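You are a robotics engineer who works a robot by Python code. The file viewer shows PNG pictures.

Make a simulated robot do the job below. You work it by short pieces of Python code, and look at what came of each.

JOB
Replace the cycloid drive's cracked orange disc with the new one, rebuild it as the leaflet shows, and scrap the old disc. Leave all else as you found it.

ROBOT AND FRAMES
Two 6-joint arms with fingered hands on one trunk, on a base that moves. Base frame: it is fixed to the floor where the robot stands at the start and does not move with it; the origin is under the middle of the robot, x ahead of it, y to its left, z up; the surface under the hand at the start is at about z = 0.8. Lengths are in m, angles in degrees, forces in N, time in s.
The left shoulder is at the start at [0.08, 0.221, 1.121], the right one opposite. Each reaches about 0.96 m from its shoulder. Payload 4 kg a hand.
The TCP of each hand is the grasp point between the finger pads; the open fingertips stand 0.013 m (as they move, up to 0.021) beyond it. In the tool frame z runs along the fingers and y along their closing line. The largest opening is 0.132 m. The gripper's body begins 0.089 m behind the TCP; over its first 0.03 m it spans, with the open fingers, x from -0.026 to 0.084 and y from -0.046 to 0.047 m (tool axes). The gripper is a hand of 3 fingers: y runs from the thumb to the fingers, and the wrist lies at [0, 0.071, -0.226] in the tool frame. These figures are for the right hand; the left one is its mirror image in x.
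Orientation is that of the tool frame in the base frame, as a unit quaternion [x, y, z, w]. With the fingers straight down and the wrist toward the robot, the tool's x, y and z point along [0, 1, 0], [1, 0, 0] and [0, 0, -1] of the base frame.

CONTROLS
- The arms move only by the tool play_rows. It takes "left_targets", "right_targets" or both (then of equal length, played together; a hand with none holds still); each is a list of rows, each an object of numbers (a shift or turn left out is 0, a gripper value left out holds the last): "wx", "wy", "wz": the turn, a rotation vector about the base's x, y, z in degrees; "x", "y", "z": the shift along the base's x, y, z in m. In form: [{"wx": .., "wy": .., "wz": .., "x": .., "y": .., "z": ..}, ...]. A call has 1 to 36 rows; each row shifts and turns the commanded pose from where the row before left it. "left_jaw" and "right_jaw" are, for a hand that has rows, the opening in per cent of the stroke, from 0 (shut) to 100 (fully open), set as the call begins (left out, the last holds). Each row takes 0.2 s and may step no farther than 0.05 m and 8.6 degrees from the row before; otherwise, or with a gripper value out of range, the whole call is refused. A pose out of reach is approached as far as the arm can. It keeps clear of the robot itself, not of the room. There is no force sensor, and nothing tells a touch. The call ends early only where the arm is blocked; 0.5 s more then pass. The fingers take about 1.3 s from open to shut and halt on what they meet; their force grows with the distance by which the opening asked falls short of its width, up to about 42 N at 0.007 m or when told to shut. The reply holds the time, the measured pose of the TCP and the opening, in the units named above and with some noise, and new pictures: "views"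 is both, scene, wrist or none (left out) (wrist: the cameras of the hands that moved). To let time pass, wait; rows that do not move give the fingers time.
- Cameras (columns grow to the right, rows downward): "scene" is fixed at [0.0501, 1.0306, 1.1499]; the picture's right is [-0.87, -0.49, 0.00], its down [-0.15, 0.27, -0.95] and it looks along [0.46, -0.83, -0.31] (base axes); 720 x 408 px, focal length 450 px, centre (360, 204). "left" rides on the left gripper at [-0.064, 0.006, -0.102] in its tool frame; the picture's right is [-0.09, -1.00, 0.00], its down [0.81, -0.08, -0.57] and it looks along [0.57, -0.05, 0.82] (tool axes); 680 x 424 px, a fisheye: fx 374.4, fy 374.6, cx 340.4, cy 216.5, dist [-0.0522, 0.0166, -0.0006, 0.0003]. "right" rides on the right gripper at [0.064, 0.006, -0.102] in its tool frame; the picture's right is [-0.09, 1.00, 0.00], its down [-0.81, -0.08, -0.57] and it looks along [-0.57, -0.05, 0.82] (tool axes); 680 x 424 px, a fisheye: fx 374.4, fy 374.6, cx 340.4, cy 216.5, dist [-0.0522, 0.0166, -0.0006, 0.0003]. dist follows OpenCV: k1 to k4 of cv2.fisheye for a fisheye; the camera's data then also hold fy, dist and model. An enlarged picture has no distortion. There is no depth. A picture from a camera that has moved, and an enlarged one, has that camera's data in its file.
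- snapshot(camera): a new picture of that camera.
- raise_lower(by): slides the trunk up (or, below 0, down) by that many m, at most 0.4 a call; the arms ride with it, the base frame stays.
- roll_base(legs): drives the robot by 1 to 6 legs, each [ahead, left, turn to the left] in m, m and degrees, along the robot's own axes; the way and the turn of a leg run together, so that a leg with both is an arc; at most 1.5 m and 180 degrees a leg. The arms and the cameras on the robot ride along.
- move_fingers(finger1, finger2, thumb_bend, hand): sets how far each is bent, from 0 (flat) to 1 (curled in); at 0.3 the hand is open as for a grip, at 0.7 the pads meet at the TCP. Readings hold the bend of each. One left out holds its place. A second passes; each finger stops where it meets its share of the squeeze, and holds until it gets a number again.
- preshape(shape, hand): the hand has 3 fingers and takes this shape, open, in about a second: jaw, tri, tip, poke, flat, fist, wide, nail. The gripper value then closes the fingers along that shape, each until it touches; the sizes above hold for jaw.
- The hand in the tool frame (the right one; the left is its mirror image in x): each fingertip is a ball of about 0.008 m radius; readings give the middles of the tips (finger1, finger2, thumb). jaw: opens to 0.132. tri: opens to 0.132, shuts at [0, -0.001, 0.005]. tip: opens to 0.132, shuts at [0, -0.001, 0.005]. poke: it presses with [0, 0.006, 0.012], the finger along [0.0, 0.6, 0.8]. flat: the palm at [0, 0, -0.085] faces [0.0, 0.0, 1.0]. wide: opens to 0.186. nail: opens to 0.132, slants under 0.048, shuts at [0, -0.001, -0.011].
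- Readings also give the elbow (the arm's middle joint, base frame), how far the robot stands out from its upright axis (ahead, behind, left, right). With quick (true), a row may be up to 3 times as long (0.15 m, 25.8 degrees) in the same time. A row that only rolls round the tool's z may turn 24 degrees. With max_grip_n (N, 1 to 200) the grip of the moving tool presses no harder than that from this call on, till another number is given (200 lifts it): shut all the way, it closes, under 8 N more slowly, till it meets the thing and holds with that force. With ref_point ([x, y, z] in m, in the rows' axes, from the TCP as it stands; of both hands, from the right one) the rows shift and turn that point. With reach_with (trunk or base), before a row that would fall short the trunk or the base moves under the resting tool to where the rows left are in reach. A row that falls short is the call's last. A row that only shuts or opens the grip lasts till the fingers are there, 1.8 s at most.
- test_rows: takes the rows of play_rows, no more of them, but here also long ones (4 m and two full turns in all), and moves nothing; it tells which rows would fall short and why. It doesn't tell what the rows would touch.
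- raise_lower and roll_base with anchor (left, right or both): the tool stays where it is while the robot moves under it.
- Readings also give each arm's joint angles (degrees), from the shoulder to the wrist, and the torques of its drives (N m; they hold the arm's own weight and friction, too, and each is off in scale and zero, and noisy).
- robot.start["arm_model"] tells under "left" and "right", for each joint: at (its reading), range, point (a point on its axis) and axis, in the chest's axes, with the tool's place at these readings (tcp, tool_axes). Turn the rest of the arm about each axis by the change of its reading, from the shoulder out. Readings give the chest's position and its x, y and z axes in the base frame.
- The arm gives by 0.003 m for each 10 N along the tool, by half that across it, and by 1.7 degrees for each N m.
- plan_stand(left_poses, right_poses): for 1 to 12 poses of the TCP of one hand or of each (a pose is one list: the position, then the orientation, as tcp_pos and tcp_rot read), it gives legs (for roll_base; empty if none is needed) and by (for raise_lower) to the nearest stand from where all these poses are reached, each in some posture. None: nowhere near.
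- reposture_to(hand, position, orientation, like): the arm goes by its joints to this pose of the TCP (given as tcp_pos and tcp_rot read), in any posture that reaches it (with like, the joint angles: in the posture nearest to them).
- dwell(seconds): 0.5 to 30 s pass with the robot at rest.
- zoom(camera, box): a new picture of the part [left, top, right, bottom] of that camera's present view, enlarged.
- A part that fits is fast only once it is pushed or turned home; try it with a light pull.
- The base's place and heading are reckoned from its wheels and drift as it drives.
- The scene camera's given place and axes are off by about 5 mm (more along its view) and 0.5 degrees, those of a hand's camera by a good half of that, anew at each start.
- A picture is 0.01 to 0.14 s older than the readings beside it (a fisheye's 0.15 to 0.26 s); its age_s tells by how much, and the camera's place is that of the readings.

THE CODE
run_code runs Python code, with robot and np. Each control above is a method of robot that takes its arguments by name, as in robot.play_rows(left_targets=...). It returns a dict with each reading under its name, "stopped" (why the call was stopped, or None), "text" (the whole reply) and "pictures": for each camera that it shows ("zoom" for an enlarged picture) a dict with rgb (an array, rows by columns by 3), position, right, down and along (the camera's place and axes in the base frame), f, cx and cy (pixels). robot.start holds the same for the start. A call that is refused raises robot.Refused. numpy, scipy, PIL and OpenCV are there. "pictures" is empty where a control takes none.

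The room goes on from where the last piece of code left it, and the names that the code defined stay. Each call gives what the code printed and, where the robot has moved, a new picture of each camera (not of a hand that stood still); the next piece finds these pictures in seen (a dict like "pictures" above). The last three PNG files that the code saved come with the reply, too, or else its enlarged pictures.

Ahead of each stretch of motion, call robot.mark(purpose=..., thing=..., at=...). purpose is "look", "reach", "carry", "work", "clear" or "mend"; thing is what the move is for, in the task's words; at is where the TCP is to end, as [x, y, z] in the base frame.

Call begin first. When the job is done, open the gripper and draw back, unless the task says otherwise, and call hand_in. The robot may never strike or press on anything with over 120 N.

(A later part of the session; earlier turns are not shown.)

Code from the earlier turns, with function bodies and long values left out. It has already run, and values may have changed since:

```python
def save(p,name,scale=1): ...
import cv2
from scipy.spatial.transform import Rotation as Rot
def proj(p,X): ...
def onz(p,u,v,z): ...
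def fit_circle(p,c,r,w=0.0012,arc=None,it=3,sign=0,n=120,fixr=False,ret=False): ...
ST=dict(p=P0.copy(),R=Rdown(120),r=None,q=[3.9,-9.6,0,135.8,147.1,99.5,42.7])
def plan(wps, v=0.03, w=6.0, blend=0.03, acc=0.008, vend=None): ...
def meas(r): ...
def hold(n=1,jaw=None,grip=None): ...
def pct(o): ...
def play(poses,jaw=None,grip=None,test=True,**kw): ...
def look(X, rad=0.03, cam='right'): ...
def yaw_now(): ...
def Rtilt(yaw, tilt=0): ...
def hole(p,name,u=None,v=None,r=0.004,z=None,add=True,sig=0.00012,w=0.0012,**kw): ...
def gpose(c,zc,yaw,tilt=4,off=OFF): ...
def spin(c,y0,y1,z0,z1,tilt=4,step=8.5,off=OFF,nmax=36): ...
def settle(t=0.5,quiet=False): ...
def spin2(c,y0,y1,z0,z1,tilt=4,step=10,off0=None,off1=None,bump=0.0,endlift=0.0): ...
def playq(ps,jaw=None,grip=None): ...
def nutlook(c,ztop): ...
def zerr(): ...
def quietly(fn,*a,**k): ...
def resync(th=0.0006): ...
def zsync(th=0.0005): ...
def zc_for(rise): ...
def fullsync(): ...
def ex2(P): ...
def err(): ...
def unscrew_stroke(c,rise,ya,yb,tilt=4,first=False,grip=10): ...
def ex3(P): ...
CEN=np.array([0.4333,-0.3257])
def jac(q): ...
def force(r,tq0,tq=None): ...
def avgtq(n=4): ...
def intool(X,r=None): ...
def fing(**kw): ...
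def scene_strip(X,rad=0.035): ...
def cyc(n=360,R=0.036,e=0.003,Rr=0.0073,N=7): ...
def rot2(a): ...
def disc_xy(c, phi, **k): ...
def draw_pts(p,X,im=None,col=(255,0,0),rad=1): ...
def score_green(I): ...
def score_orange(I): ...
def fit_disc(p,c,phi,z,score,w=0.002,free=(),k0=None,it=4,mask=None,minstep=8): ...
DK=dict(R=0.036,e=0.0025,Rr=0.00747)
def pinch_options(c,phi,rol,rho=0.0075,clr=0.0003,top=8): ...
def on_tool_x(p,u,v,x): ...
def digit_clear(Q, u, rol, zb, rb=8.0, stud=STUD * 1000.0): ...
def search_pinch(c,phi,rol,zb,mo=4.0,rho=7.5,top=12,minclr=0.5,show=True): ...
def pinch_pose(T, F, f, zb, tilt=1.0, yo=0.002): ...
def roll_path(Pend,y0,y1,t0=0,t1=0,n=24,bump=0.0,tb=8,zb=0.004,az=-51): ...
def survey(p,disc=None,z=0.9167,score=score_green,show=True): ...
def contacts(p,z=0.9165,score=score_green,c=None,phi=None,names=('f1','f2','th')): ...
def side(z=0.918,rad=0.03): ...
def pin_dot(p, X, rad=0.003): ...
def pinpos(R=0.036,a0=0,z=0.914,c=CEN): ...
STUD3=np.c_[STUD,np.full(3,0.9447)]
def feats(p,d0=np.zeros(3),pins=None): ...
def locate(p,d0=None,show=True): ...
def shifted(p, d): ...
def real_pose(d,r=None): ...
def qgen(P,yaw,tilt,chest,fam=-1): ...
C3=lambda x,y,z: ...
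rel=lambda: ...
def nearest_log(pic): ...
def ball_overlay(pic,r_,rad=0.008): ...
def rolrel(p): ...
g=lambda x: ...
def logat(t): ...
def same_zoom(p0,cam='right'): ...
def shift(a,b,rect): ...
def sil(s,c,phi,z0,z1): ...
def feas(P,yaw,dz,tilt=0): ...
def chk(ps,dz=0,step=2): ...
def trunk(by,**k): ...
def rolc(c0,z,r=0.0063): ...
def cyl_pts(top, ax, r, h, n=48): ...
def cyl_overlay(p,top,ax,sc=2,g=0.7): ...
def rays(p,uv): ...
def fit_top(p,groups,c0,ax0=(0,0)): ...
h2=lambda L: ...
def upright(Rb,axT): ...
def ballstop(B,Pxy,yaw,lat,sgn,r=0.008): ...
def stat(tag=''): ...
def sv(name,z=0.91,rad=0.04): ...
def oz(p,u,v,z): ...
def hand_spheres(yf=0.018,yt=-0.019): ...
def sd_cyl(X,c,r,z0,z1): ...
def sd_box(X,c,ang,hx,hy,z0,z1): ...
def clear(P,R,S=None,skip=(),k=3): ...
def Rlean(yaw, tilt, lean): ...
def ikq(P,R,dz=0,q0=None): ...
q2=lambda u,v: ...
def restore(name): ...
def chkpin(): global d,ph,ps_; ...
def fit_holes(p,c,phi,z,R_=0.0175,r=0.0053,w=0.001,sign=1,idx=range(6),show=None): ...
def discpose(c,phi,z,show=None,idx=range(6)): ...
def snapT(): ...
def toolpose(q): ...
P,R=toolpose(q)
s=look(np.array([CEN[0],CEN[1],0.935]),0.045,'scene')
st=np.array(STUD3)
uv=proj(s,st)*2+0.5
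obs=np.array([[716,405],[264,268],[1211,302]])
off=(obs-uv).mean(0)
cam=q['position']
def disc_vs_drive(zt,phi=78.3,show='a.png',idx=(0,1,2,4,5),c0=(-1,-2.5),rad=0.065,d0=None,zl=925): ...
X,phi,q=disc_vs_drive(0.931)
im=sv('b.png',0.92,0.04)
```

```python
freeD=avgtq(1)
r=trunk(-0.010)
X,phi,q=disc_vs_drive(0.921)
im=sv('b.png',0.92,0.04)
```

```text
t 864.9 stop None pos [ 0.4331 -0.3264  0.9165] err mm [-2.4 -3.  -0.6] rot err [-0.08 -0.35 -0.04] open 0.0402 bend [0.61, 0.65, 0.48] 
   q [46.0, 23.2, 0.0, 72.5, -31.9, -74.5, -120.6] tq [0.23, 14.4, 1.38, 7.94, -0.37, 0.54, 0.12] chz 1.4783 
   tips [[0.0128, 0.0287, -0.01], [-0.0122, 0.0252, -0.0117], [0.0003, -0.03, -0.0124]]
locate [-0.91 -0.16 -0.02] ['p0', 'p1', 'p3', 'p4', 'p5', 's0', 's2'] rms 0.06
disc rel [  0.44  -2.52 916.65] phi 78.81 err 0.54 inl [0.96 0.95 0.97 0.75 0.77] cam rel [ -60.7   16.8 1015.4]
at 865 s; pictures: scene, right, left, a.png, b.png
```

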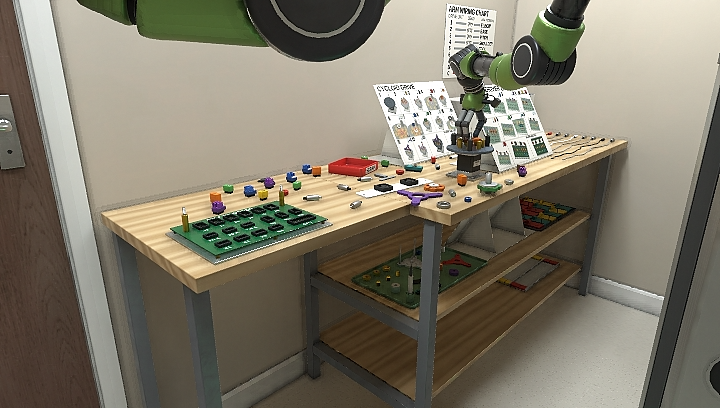

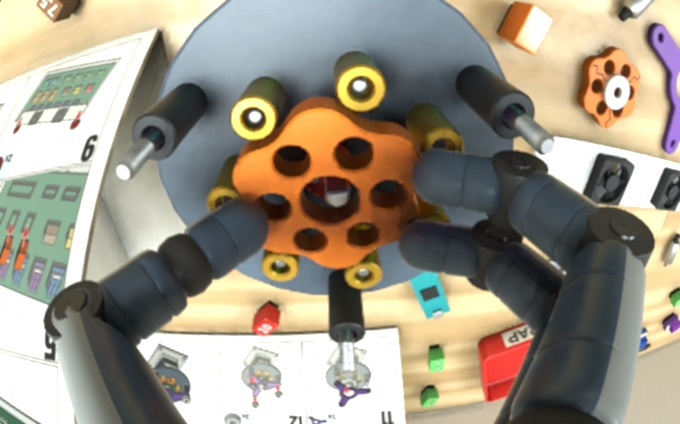

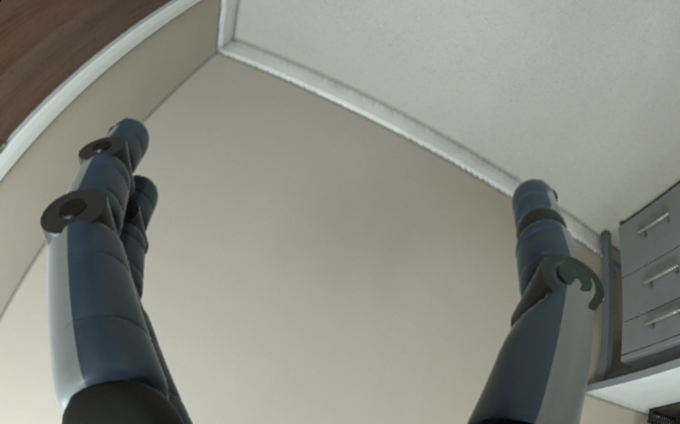

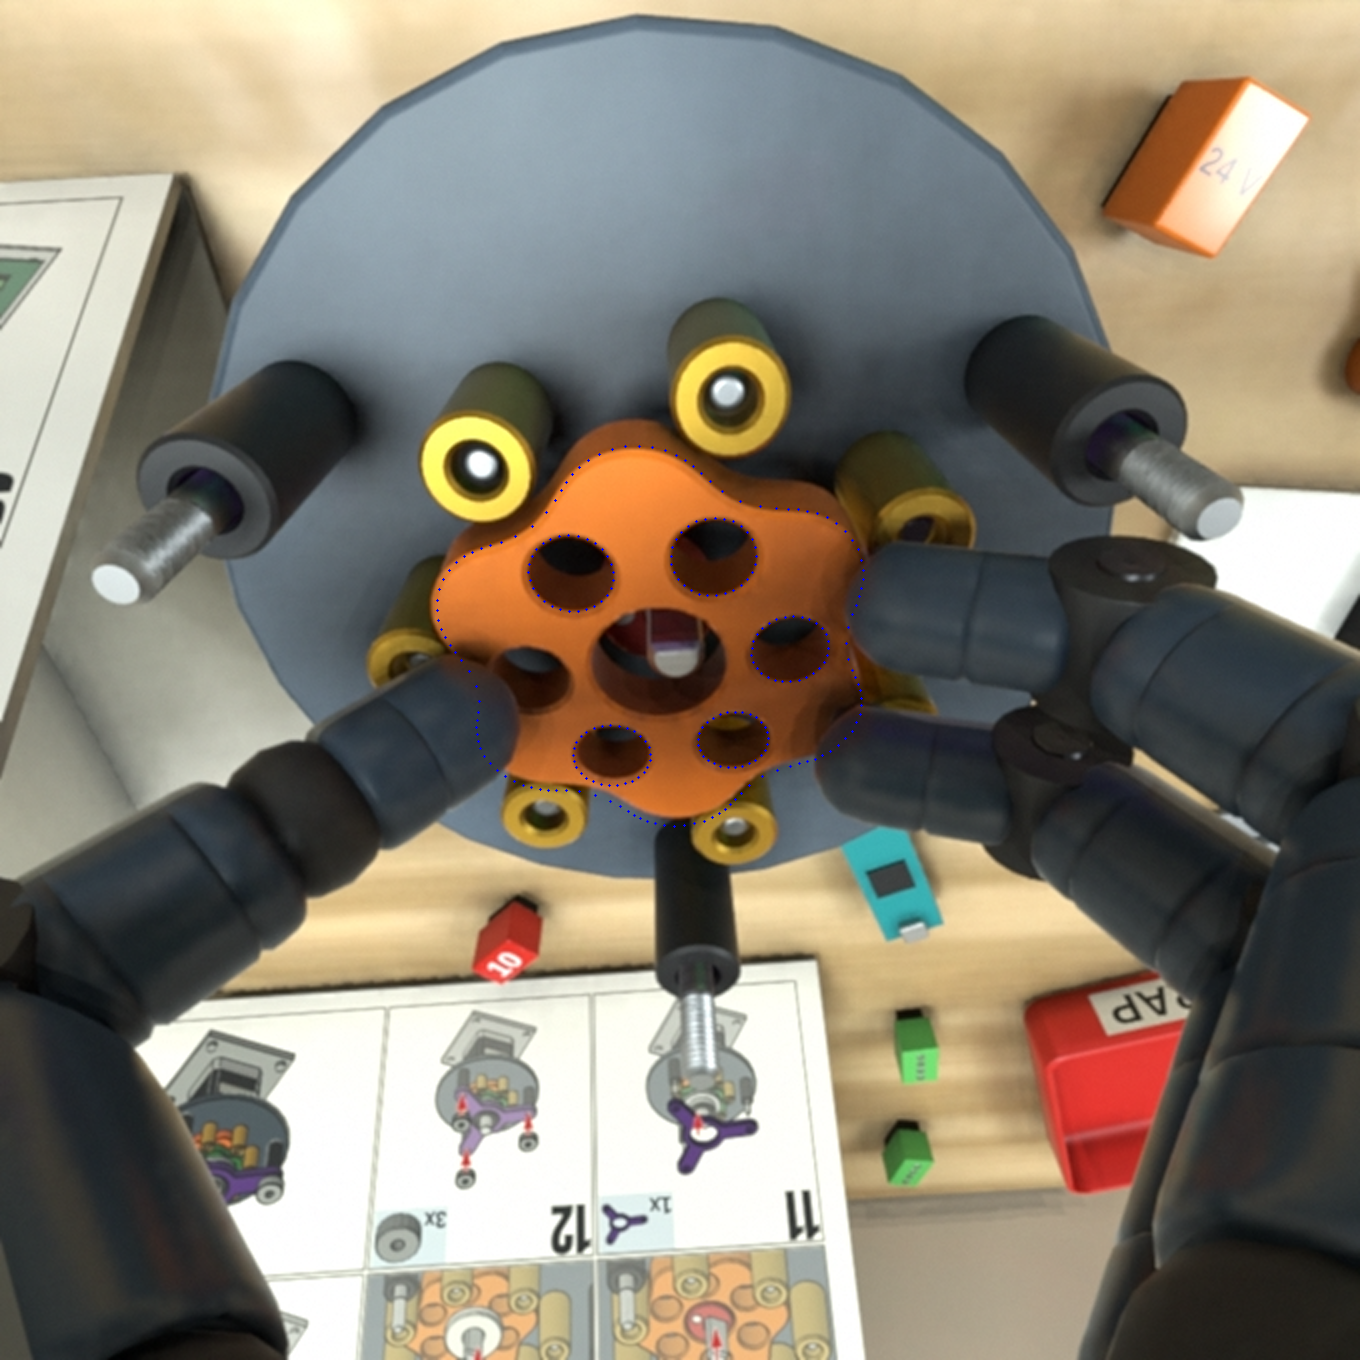

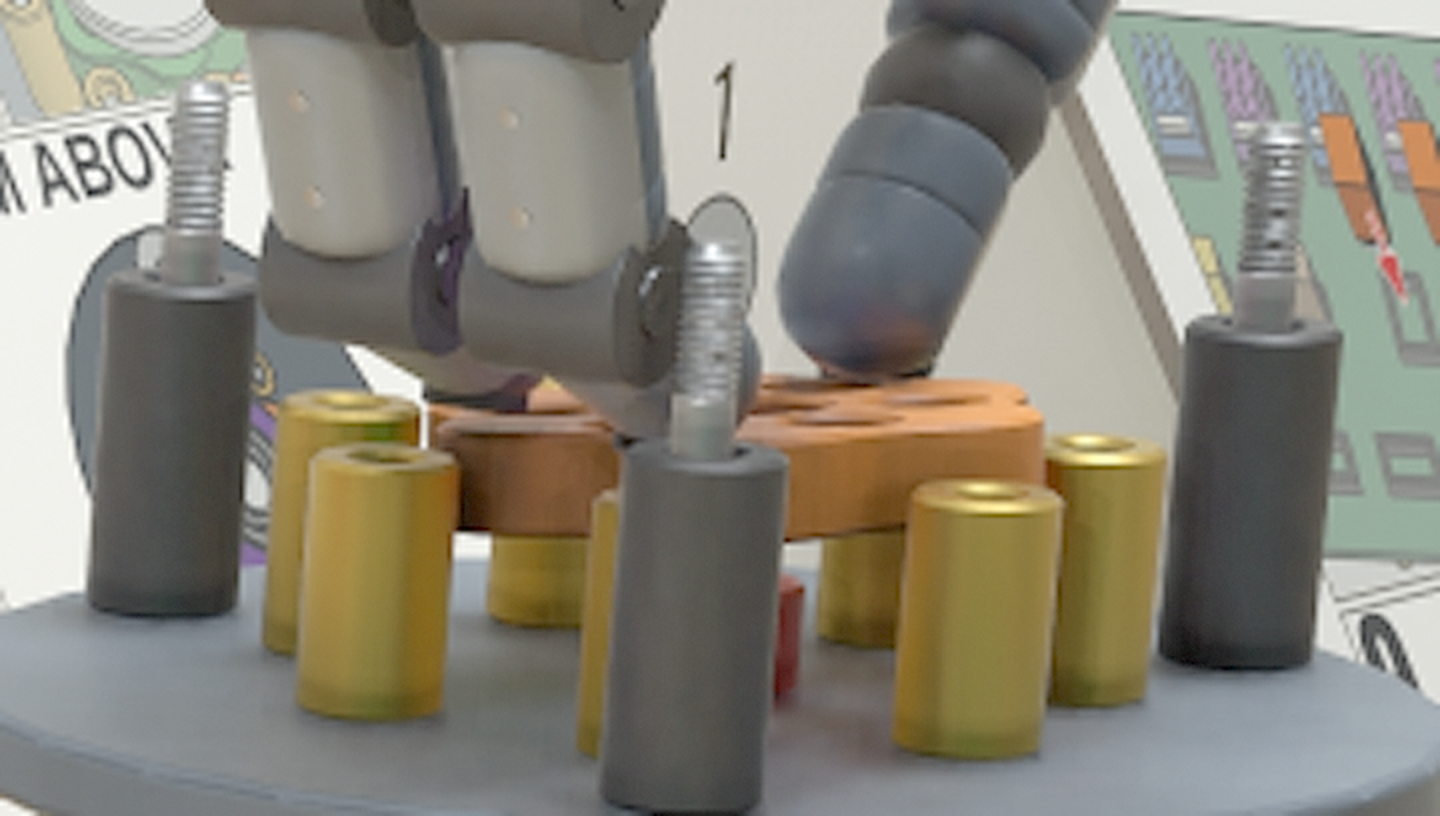

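```python
robot.mark(purpose='clear',thing='new orange disc',at=list(map(float,C3(0,-1,916))))
r=hold(2,jaw=pct(0.047))
r=settle()
im=sv('b.png',0.91,0.04)
p=look(C3(0,0,905),0.05); save(p,'a.png',1.5)
```

```text
t 866.6 stop None pos [ 0.4333 -0.3264  0.918 ] err mm [-2.2 -3.   0.9] rot err [-0.19 -0.33 -0.26] open 0.0474 bend [0.59, 0.6, 0.48] 
   q [45.9, 23.4, 0.0, 72.2, -32.0, -74.4, -120.4] tq [-0.37, 14.46, 1.33, 7.55, -0.33, 0.5, 0.2] chz 1.4783 
   tips [[0.0114, 0.0319, -0.0103], [-0.0118, 0.0315, -0.0111], [-0.0003, -0.0331, -0.0117]]
t 867.1 stop None pos [ 0.4332 -0.3259  0.9184] err mm [-2.3 -2.5  1.3] rot err [-0.18 -0.22 -0.15] open 0.0474 bend [0.59, 0.6, 0.48] 
   q [45.9, 23.3, 0.0, 72.4, -31.9, -74.5, -120.5] tq [0.13, 14.06, 1.44, 8.49, -0.31, 0.38, 0.07] chz 1.4783 
   tips [[0.0114, 0.0319, -0.0103], [-0.0118, 0.0315, -0.0111], [-0.0003, -0.0331, -0.0117]]
at 867 s; pictures: scene, right, b.png, a.png
```

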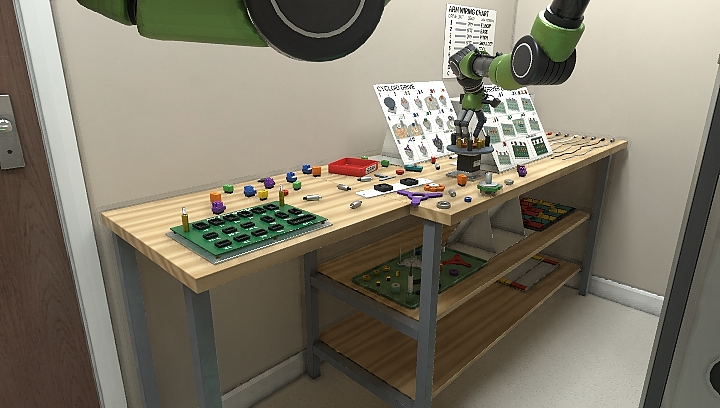

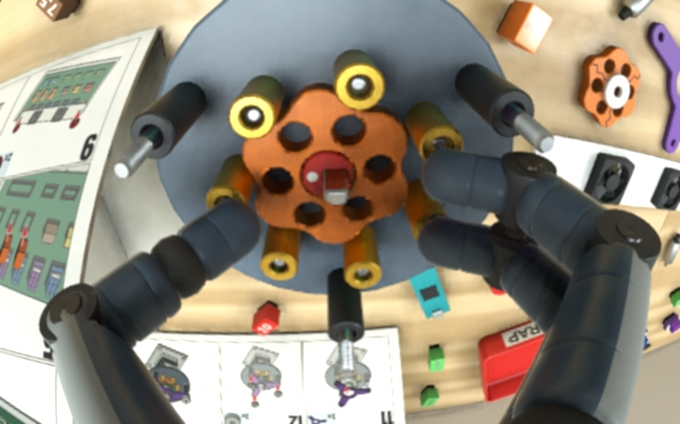

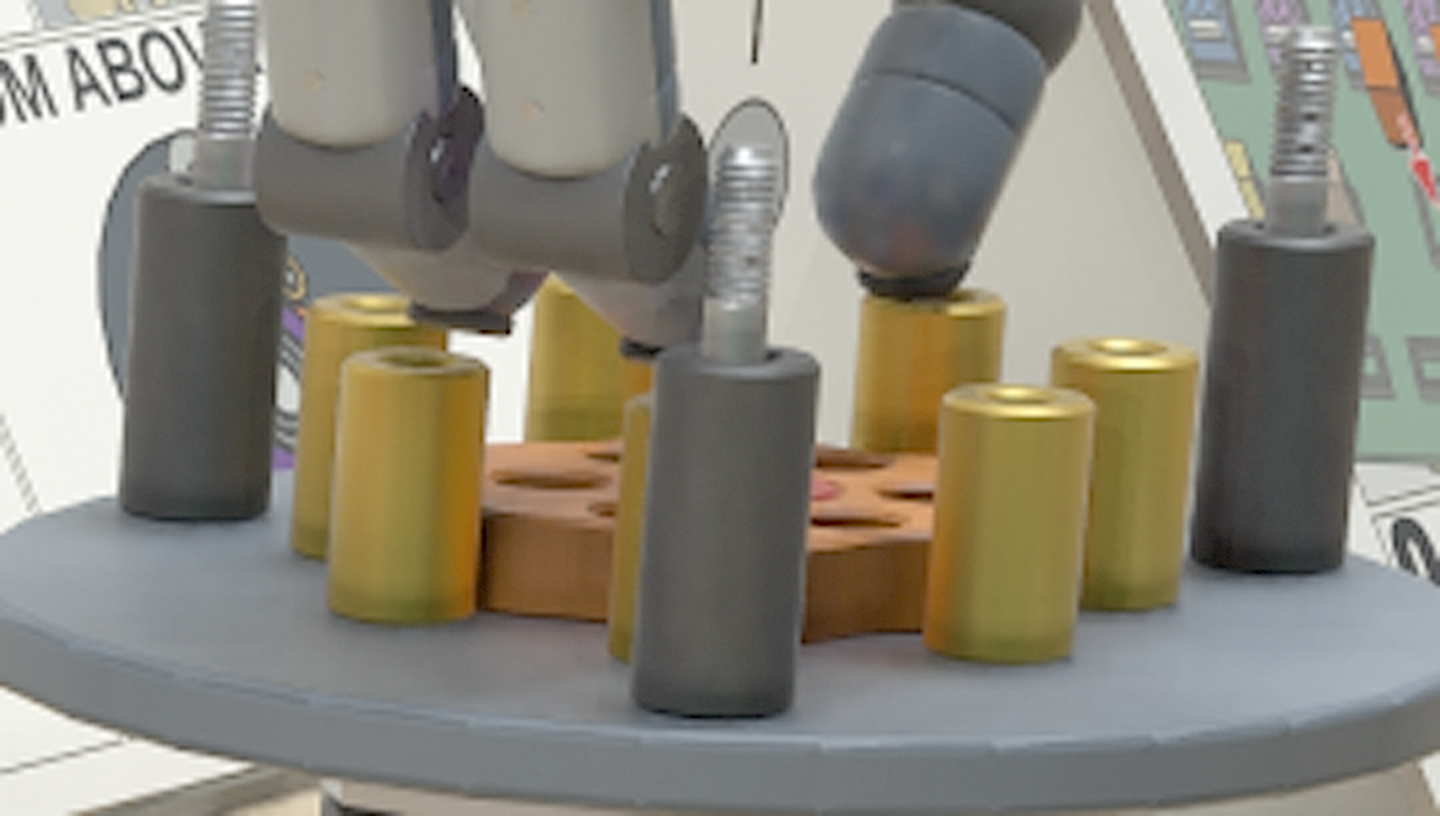

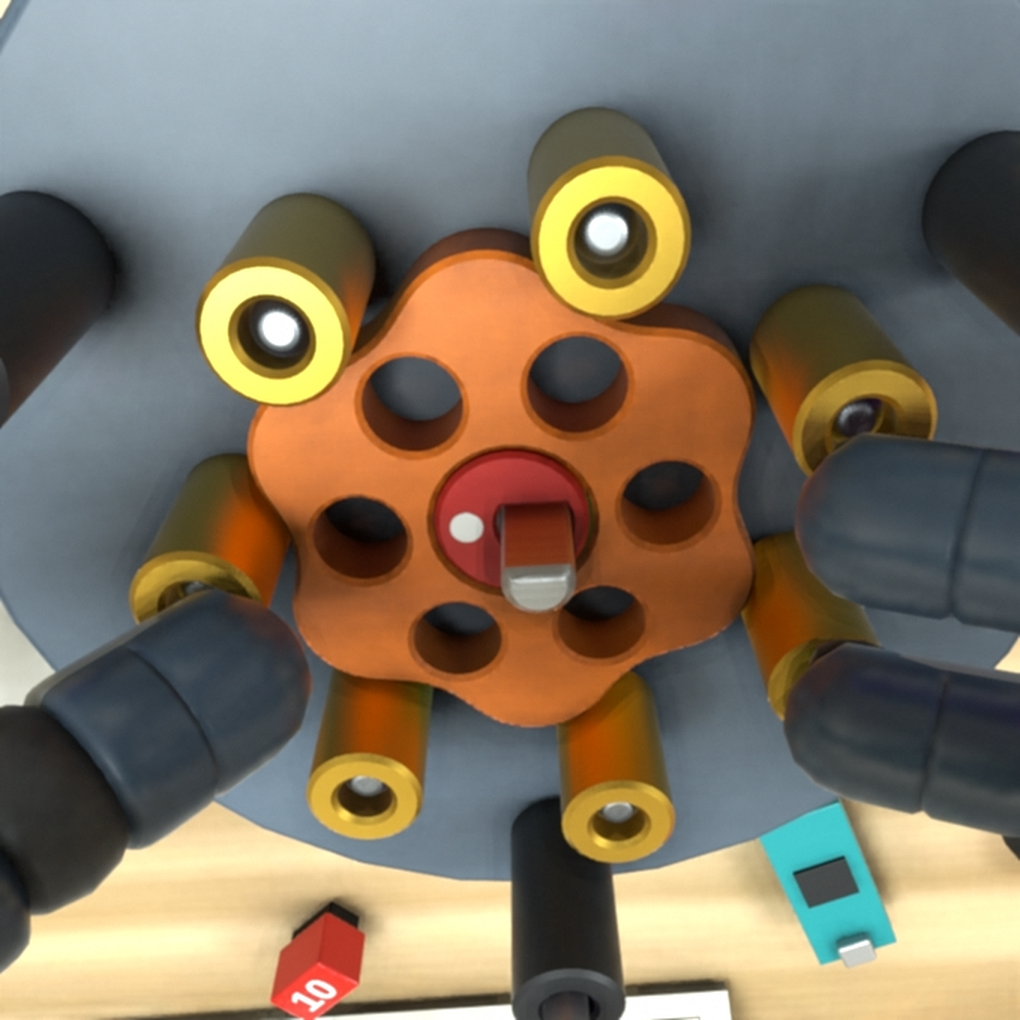

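```python
X,phi,q=disc_vs_drive(0.9031,idx=range(6),zl=910)
p0=look(C3(0,0,910),0.065); d=locate(p0)
pz=shifted(look(C3(0,0,910),0.018),d); save(pz,'b.png',1.5)
```

```text
locate [-1.38  2.27  1.24] ['p0', 'p1', 'p4', 'p5', 's1', 's2'] rms 0.08
disc rel [ -0.21  -2.67 901.17] phi 78.42 err 0.03 inl [0.98 0.9  0.86 0.98 0.97 0.92] cam rel [ -60.   17. 1015.]
locate [-1.41  2.27  1.26] ['p0', 'p1', 'p4', 'p5', 's1', 's2'] rms 0.08
at 867 s; pictures: a.png, b.png
```

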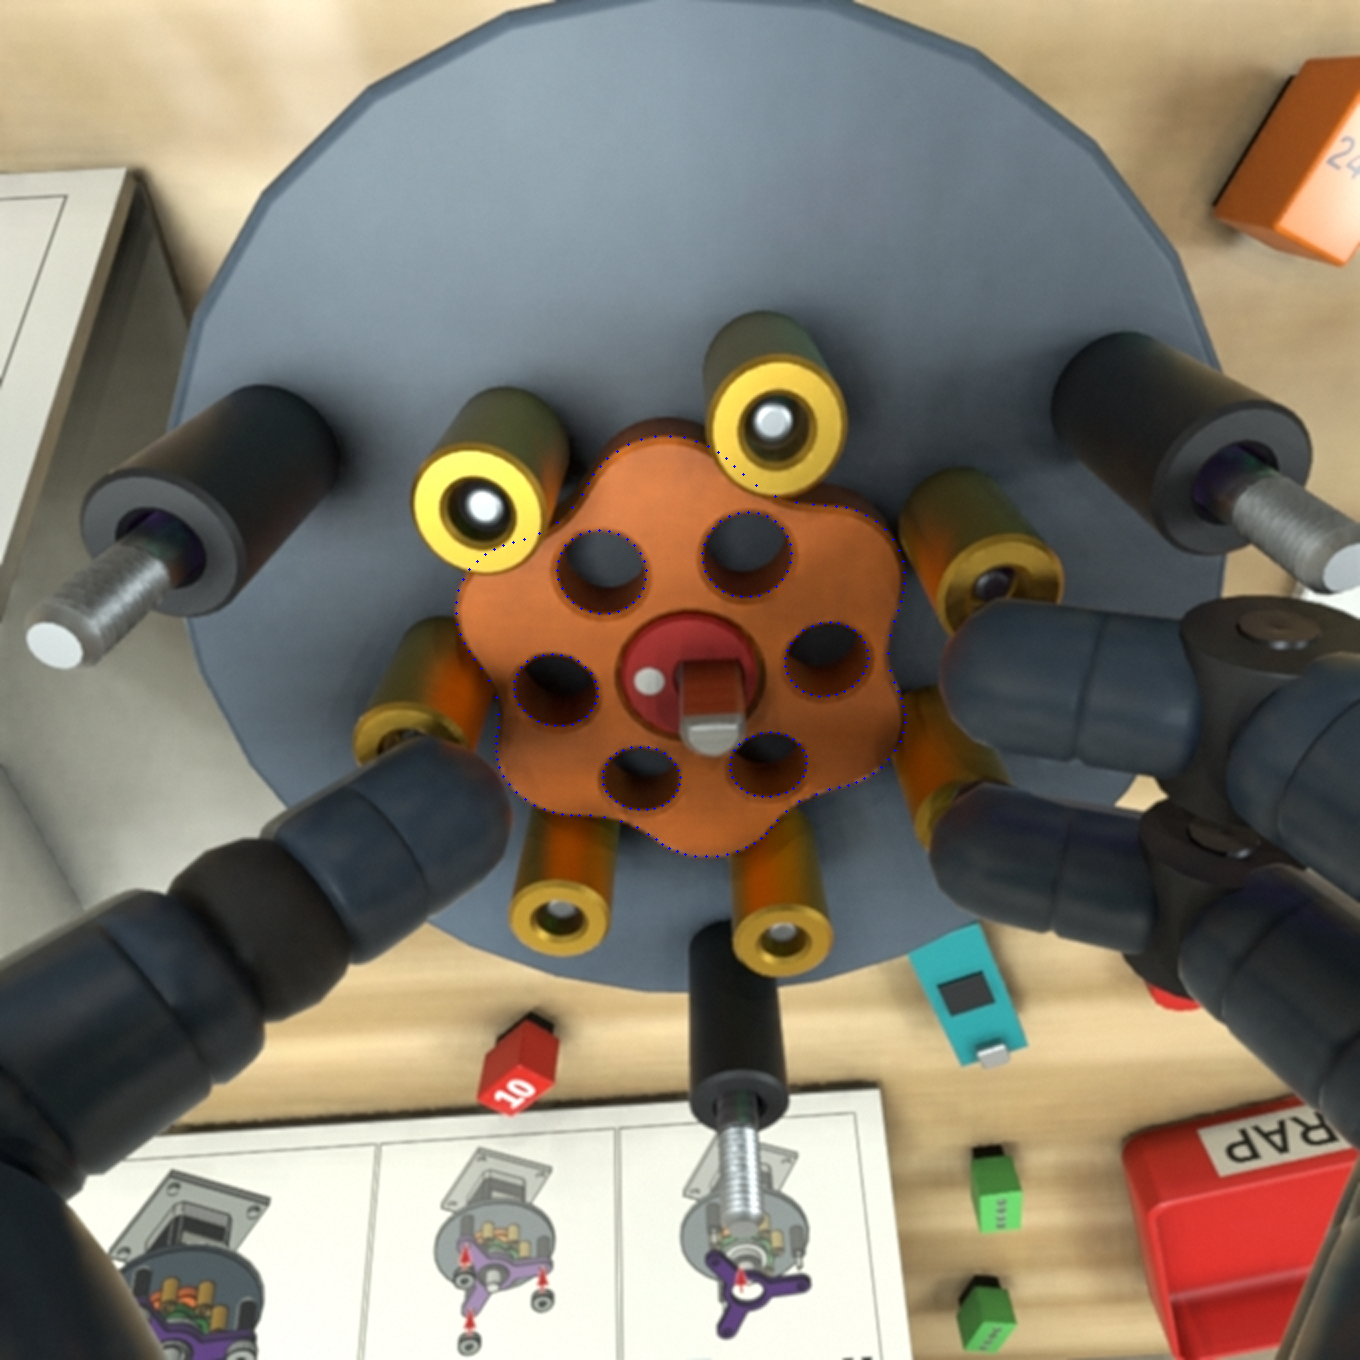

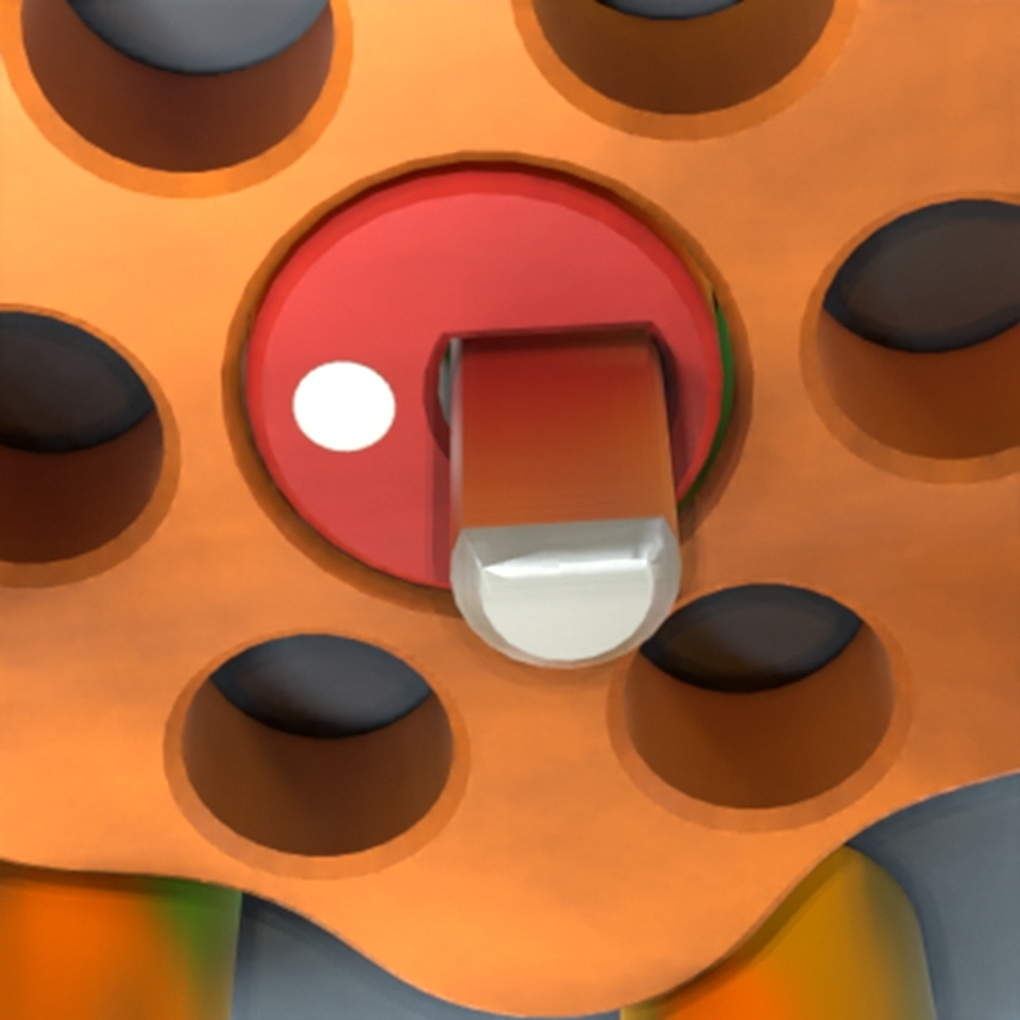

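```python
o15=lambda p,u,v,z: onz(p,(u+.5)/1.5-.5,(v+.5)/1.5-.5,z)
a=o15(pz,445,335,0.9025); b=o15(pz,652,323,0.9025); print((a-np.r_[CEN,0])*1e3,(b-np.r_[CEN,0])*1e3,np.degrees(np.arctan2(*(b-a)[1::-1])))
a=o15(pz,462,530,0.9145); b=o15(pz,667,517,0.9145); print((a-np.r_[CEN,0])*1e3,(b-np.r_[CEN,0])*1e3,np.degrees(np.arctan2(*(b-a)[1::-1])))
dot=o15(pz,344,406,0.9025); print('dot',(dot-np.r_[CEN,0])*1e3)
for z in (0.914,0.915,0.916,0.917):
    print(z,[((o15(pz,u,v,z)-np.r_[CEN,0])*1e3).round(1)[:2] for u,v in [(482,590),(653,585),(568,660),(567,567)]])
# washer on old disc, from this picture
pw=look([0.473,-0.1296,0.8148],0.04); save(pw,'a.png',1.5)
c,rr,inl=fit_circle(pw,[0.473,-0.1296,0.8148],0.013,w=0.003); print(c,rr,inl)
ch0=np.array(ST['r']['chest position']); print(ch0)
for yaw in [49.5,65,77,90,105]:
    for dz in [0,0.02,0.045,-0.03]:
        qq,e=ikq(np.array([0.473,-0.1296,0.812]),Rtilt(yaw,2),dz); print(yaw,dz,np.round(qq),round(e*1e3,1))
```

```text
[ -3.328   -3.1991 902.5   ] [ -1.3256   4.203  902.5   ] 74.8628260328075
[ -2.0774  -2.9824 914.5   ] [ -0.2799   3.8326 914.5   ] 75.22411392913267
dot [ -1.7276  -7.7642 902.5   ]
0.914 [array([ 0.7, -3.2]), array([2.5, 2.5]), array([ 4.5, -1.3]), array([ 0.8, -0.1])]
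0.915 [array([ 0.1, -3. ]), array([1.9, 2.6]), array([ 3.9, -1.1]), array([0.2, 0. ])]
0.916 [array([-0.5, -2.8]), array([1.3, 2.8]), array([ 3.2, -0.9]), array([-0.4,  0.2])]
0.917 [array([-1.1, -2.6]), array([0.6, 2.9]), array([ 2.6, -0.8]), array([-1. ,  0.4])]
[ 0.4715 -0.1275  0.8148] 0.0139966075865724 0.4666666666666667
[0.004  0.3384 1.4783]
49.5 0 [ 25.  17.   0.  64. -36. -92. -72.] 0.0
49.5 0.02 [ 25.  18.   0.  59. -36. -89. -70.] 0.0
49.5 0.045 [ 25.  20.   0.  52. -37. -85. -66.] 0.0
49.5 -0.03 [ 25.  15.   0.  71. -37. -97. -75.] 0.0
65 0 [ 24.  14.   0.  69. -38. -84. -85.] 0.0
65 0.02 [ 24.  15.   0.  64. -39. -81. -82.] 0.0
65 0.045 [ 24.  16.   0.  57. -39. -77. -79.] 0.0
65 -0.03 [ 24.  13.   0.  75. -38. -89. -88.] 0.0
77 0 [ 25.  11.   0.  72. -38. -77. -95.] 0.0
77 0.02 [ 25.  12.   0.  67. -39. -74. -93.] 0.0
77 0.045 [ 25.  14.   0.  60. -40. -71. -89.] 0.0
77 -0.03 [ 25.  10.   0.  78. -38. -82. -98.] 0.0
90 0 [  25.    9.    0.   75.  -37.  -70. -107.] 0.0
90 0.02 [  25.   10.    0.   70.  -37.  -67. -104.] 0.0
90 0.045 [  25.   11.    0.   64.  -39.  -63. -101.] 0.0
90 -0.03 [  25.    8.    0.   81.  -35.  -74. -110.] 0.0
105 0 [  26.    7.    0.   78.  -32.  -61. -122.] 0.0
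105 0.02 [  26.    8.    0.   73.  -33.  -58. -119.] 0.0
105 0.045 [  26.    9.    0.   67.  -35.  -54. -116.] 0.0
105 -0.03 [  26.    6.    0.   84.  -31.  -66. -125.] 0.0
at 867 s; pictures: a.png
```

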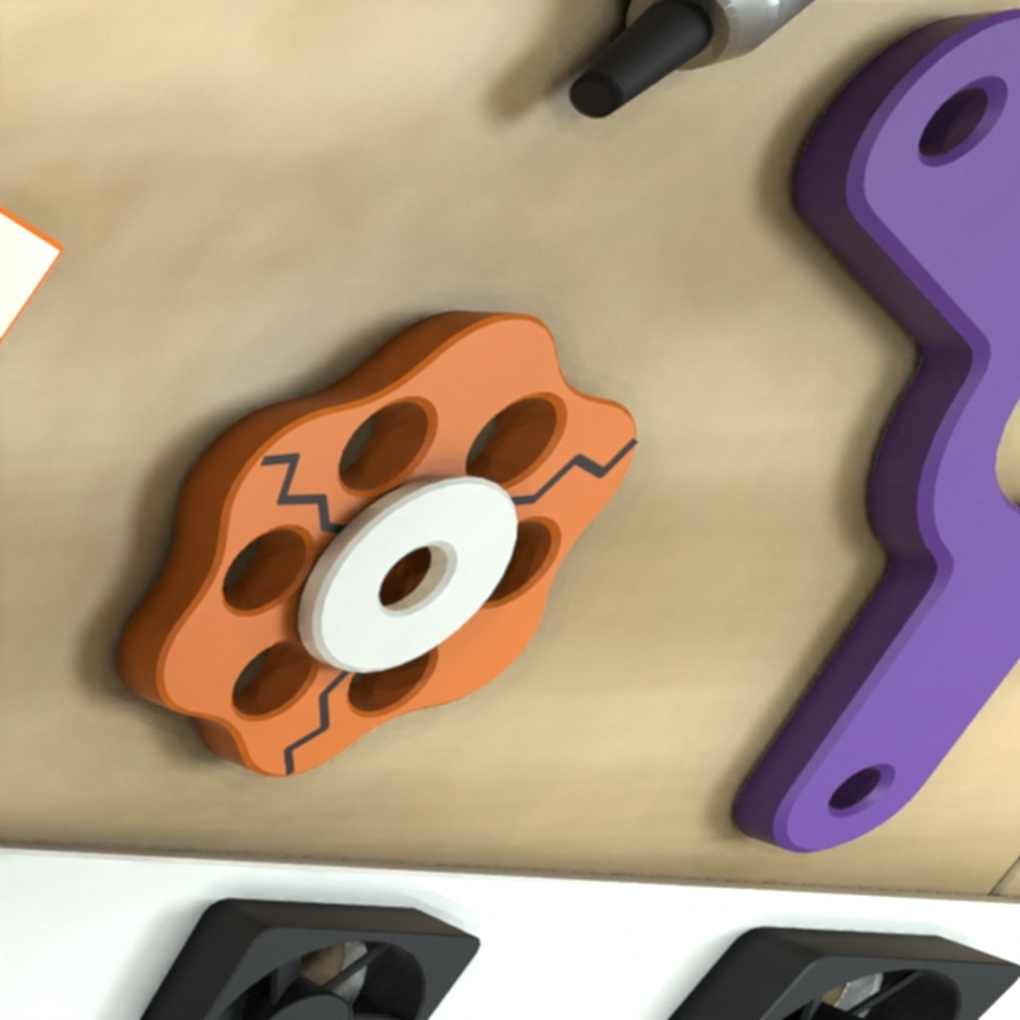

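```python
YW=49.5; RW=Rtilt(YW,2.5)
W0=np.array([0.473,-0.1296,0.8148])
S=hand_spheres(0.026,-0.027)
print(clear(np.r_[W0[:2],0.809],RW,S,skip=('old','bench'),k=4))
S2=hand_spheres(0.018,-0.019)
for z in (906,908,910): print(z,clear(C3(0,0,z),RW,S2,k=4),clear(C3(0,0,z),RW,hand_spheres(0.022,-0.023),k=3))
robot.mark(purpose='clear',thing='new orange disc',at=list(map(float,C3(0,-1,963))))
r=trunk(0.045)
tgt=np.r_[W0[:2]+[0.0015,0.0025],0.832]
robot.mark(purpose='reach',thing='white washer',at=[0.473,-0.1296,0.809])
ps=plan([(np.array([0.45,-0.235,0.975]),Rtilt(66,2)),(tgt+[0,0,0.05],RW),(tgt,RW)],v=0.03,w=6,blend=0.04,acc=0.007)
print(len(ps),chk(ps),min(clear(P,R,hand_spheres(0.033,-0.034),k=1)[0] for P,R in ps))
r=play(ps,jaw=pct(0.036))
r=settle()
pw=look(W0,0.04); save(pw,'a.png',1.5)
```

```text
[(16.4, 'fan'), (19.6, 'relay'), (64.3, 'stack'), (69.8, 'plate')]
906 [(-5.3, 'studC'), (1.2, 'rol2'), (1.4, 'rol4'), (1.8, 'rol3')] [(-6.6, 'studC'), (0.2, 'rol3'), (0.7, 'rol6')]
908 [(-3.7, 'studC'), (2.0, 'rol2'), (2.1, 'rol4'), (3.1, 'rol3')] [(-6.0, 'studC'), (1.3, 'rol2'), (1.5, 'rol4')]
910 [(-2.3, 'studC'), (2.6, 'rol2'), (2.7, 'rol4'), (4.2, 'rol6')] [(-4.7, 'studC'), (2.0, 'rol2'), (2.2, 'rol4')]
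t 868.4 stop None pos [ 0.4339 -0.3269  0.9599] err mm [-1.6 -3.5 -2.2] rot err [-0.19 -0.33 -0.04] open 0.0474 bend [0.59, 0.6, 0.48] 
   q [45.9, 23.3, 0.0, 72.1, -32.0, -74.4, -120.4] tq [0.37, 14.14, 1.5, 8.37, -0.33, 0.31, 0.0] chz 1.5236 
   tips [[0.0114, 0.0319, -0.0103], [-0.0118, 0.0315, -0.0111], [-0.0003, -0.0331, -0.0117]]
14 [(72, -75, 0.0), (76, -80, 0.0), (81, -88, 0.0), (79, -92, 0.0), (74, -95, 0.0), (66, -93, 0.0), (59, -89, 0.0), (57, -88, 0.0)] (18.0, 'old')
t 871.5 stop None pos [ 0.474  -0.1285  0.8326] err mm [-0.5 -1.4  0.6] rot err [-0.15 -0.24 -0.11] open 0.0359 bend [0.63, 0.64, 0.48] 
   q [24.6, 17.9, 0.0, 58.5, -35.9, -88.0, -69.2] tq [0.42, 11.75, 1.57, 7.37, -0.45, 0.07, 0.1] chz 1.5249 
   tips [[0.0115, 0.0259, -0.0105], [-0.0124, 0.0262, -0.0116], [0.0001, -0.0269, -0.0118]]
t 872.1 stop None pos [ 0.4737 -0.1285  0.8327] err mm [-0.8 -1.4  0.7] rot err [-0.29 -0.31 -0.  ] open 0.0359 bend [0.63, 0.64, 0.48] 
   q [24.6, 17.8, 0.0, 58.6, -35.9, -88.0, -69.2] tq [0.04, 11.76, 1.69, 7.14, -0.43, -0.01, 0.1] chz 1.5249 
   tips [[0.0115, 0.0259, -0.0105], [-0.0124, 0.0262, -0.0116], [0.0001, -0.0269, -0.0118]]
at 872 s; pictures: scene, right, left, a.png
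```

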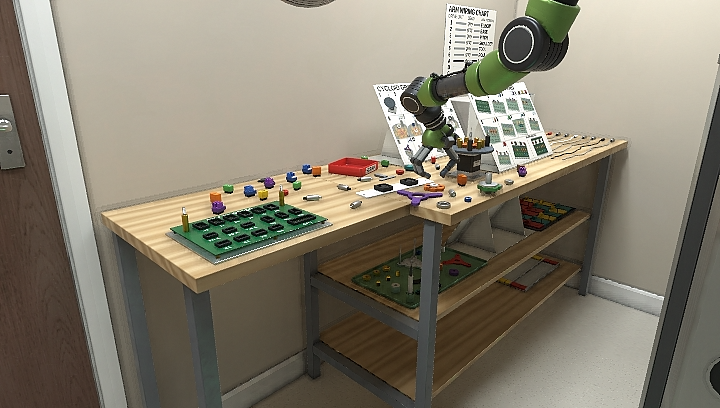

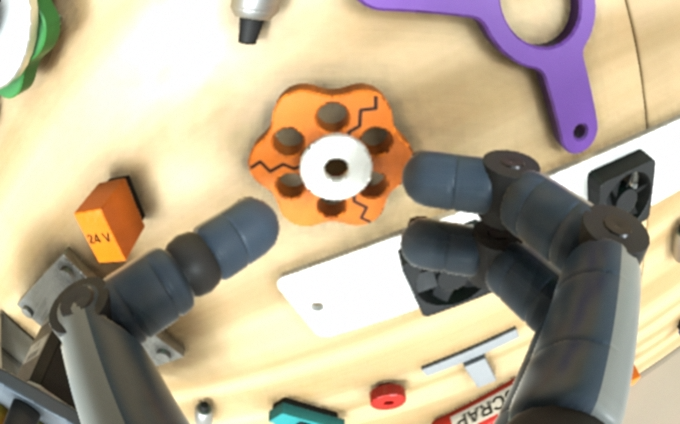

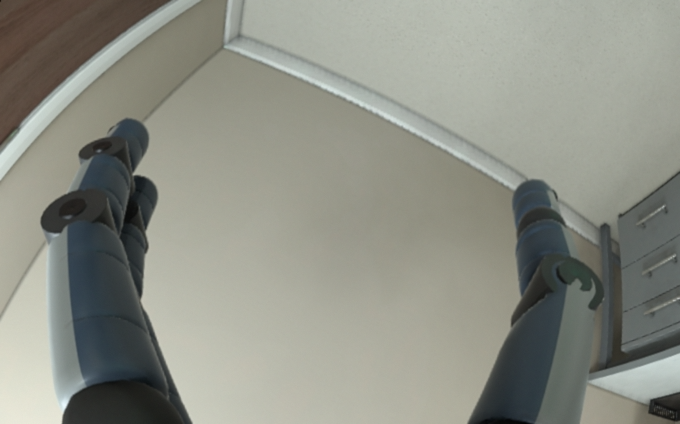

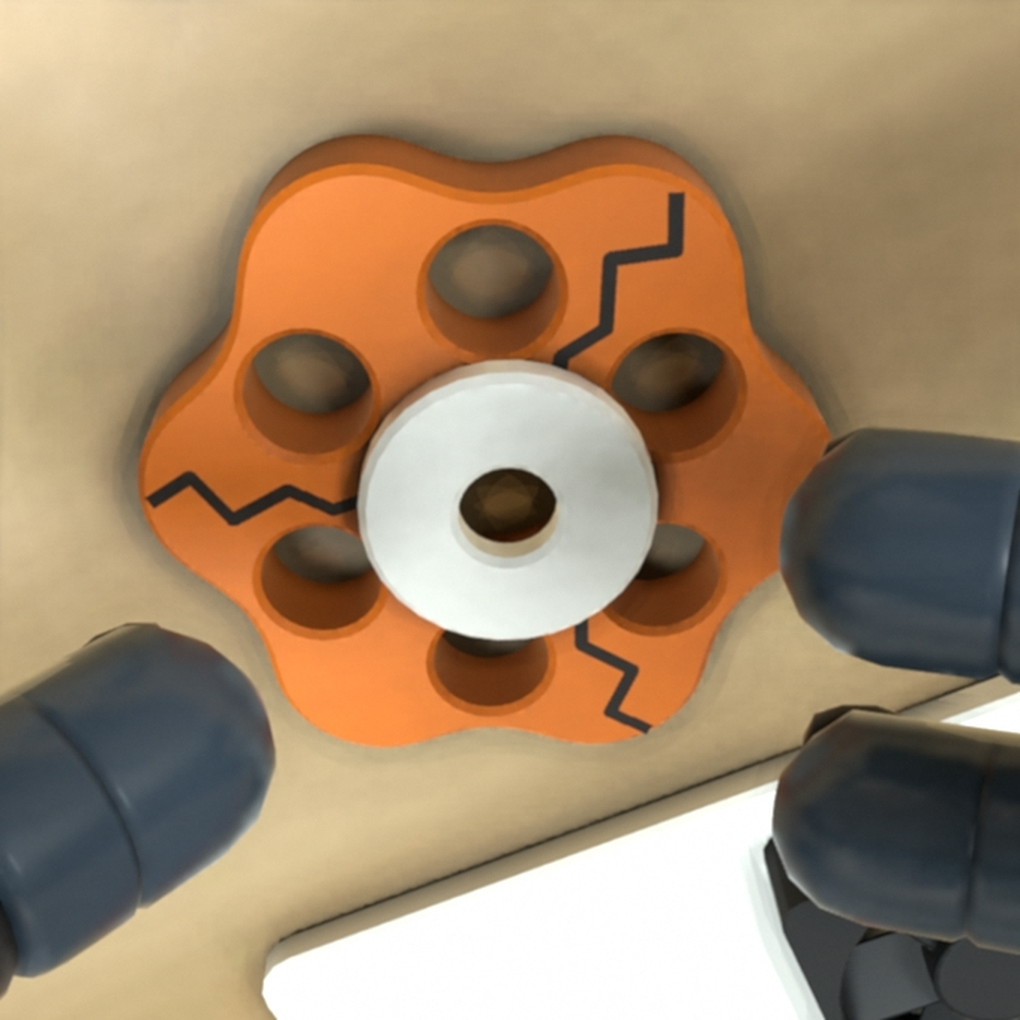

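```python
P,R=toolpose(pw); print(P, meas(ST['r'])[0])
x,C,e=fit_holes(pw,[0.4715,-0.131],13.3,0.8112,R_=0.018,r=0.0054,idx=[1,2,3],w=0.002,show='a.png'); print(x,e,C[:,4])
c,rr,inl=fit_circle(pw,W0,0.013,w=0.003,sign=-1); print(c,rr,inl)
c2,rr2,inl2=fit_circle(pw,c,0.0043,w=0.001,sign=1); print(c2,rr2,inl2)
cam=pw['position']; zt=cam[2]+(0.8112-cam[2])*17.9/x[3]+0.0006; print('disc top',zt)
cw=cam+(c-cam)*(zt+0.0025-cam[2])/(c[2]-cam[2]); print(cw, (cw-P)[:2]*1e3, R.T@(cw-P)*1e3)
```

```text
[ 0.4724 -0.1293  0.8311] [ 0.4737 -0.1285  0.8327]
[ 470.2649 -130.1887    8.8667   18.3321] 0.8247996803858456 [0.6    0.775  0.8917]
[ 0.471  -0.1282  0.8148] 0.01289521213582034 0.7416666666666667
[ 0.471  -0.1282  0.8148] 0.004238662633482059 0.875
disc top 0.8146220432011286
[ 0.4701 -0.1273  0.8171] [-2.3089  1.9387] [ 3.1249 -0.5487 13.8972]
at 872 s; pictures: a.png
```

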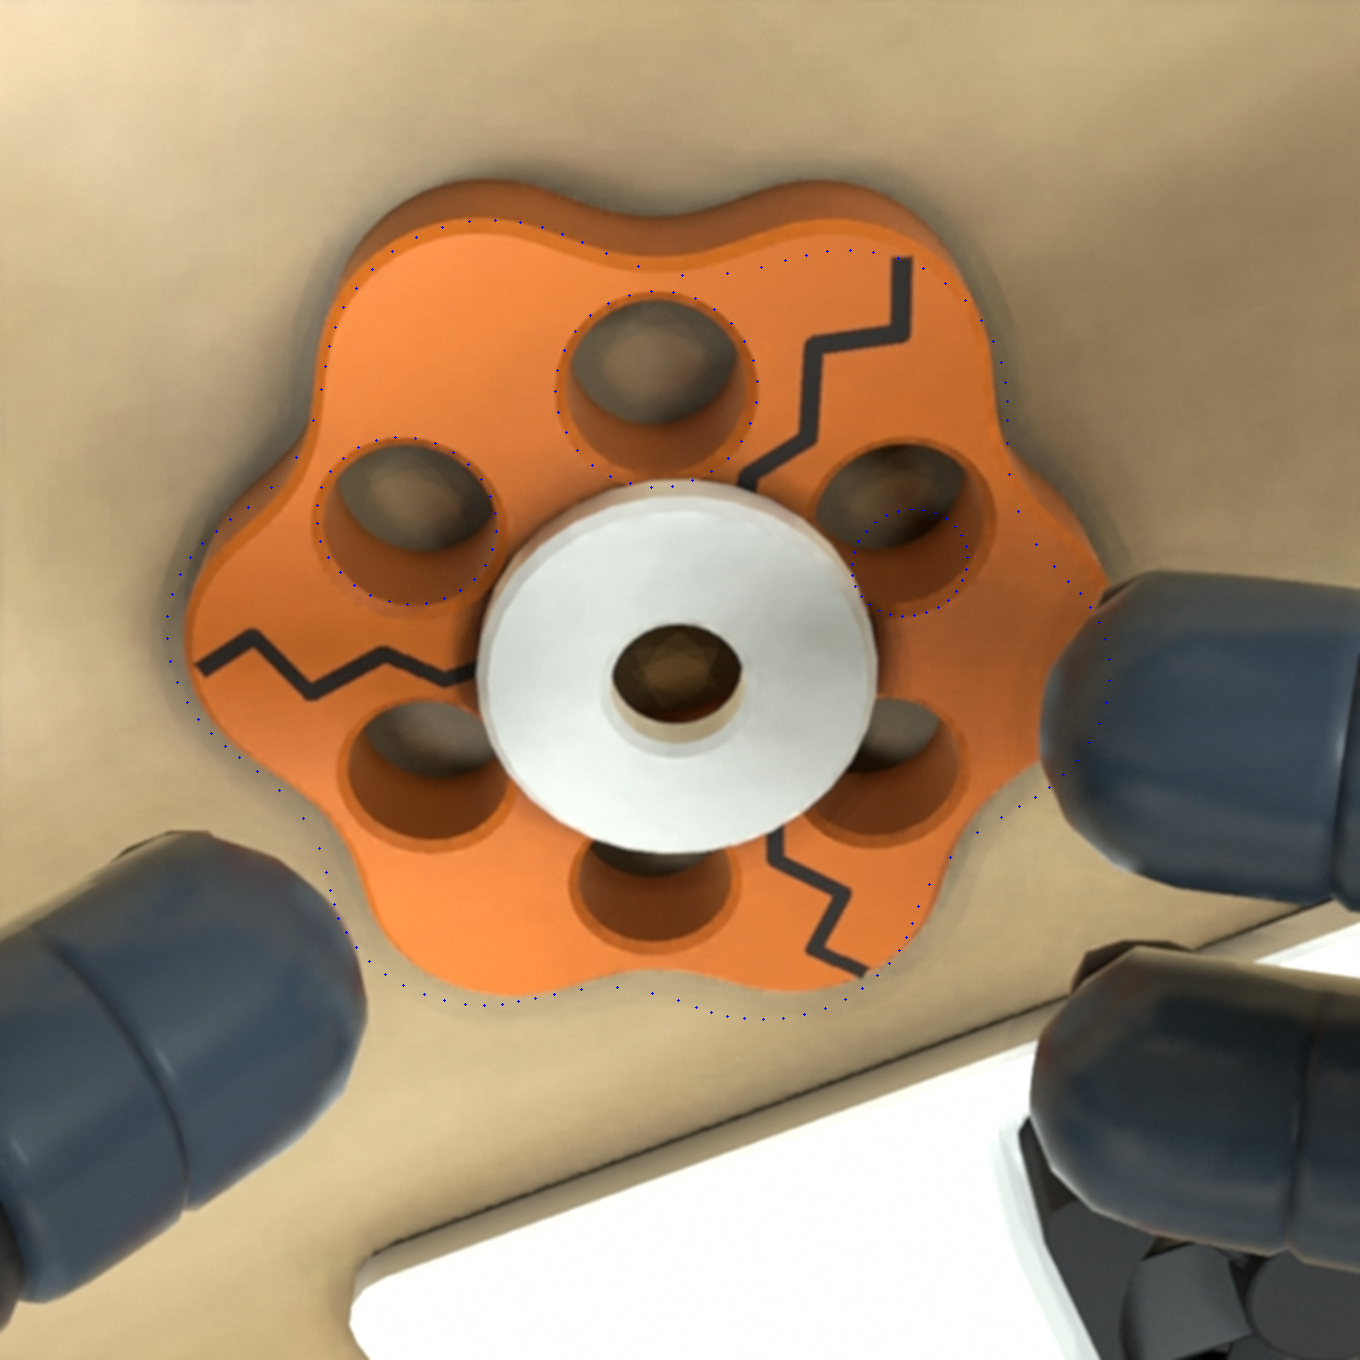

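```python
freeD=avgtq(1)
r=trunk(-0.023)
pw=look(W0,0.04); save(pw,'a.png',1.5)
P,R=toolpose(pw); c,rr,inl=fit_circle(pw,c,0.013,w=0.003,sign=-1); print(P,c,rr,inl,R.T@(c-P)*1e3)
s=look([0.472,-0.129,0.818],0.03,'scene'); save((255*(s['rgb']/255.)**0.7).astype(np.uint8),'b.png',2)
print(force(ST['r'],freeD)[0])
```

```text
t 873.7 stop None pos [ 0.4728 -0.1309  0.8092] err mm [-1.7 -3.8  0.2] rot err [-0.29 -0.31 -0.11] open 0.0359 bend [0.63, 0.64, 0.48] 
   q [24.6, 17.8, 0.0, 58.5, -36.0, -88.0, -69.2] tq [-0.12, 11.42, 1.67, 6.12, -0.32, 0.02, 0.08] chz 1.5016 
   tips [[0.0115, 0.0259, -0.0105], [-0.0124, 0.0262, -0.0116], [0.0001, -0.0269, -0.0118]]
[ 0.4728 -0.1291  0.8085] [ 0.4712 -0.1276  0.8148] 0.012851653895260292 0.7583333333333333 [ 2.1459  0.3806 -6.3316]
[0.  0.1 2. ]
at 874 s; pictures: scene, right, left, a.png, b.png
```

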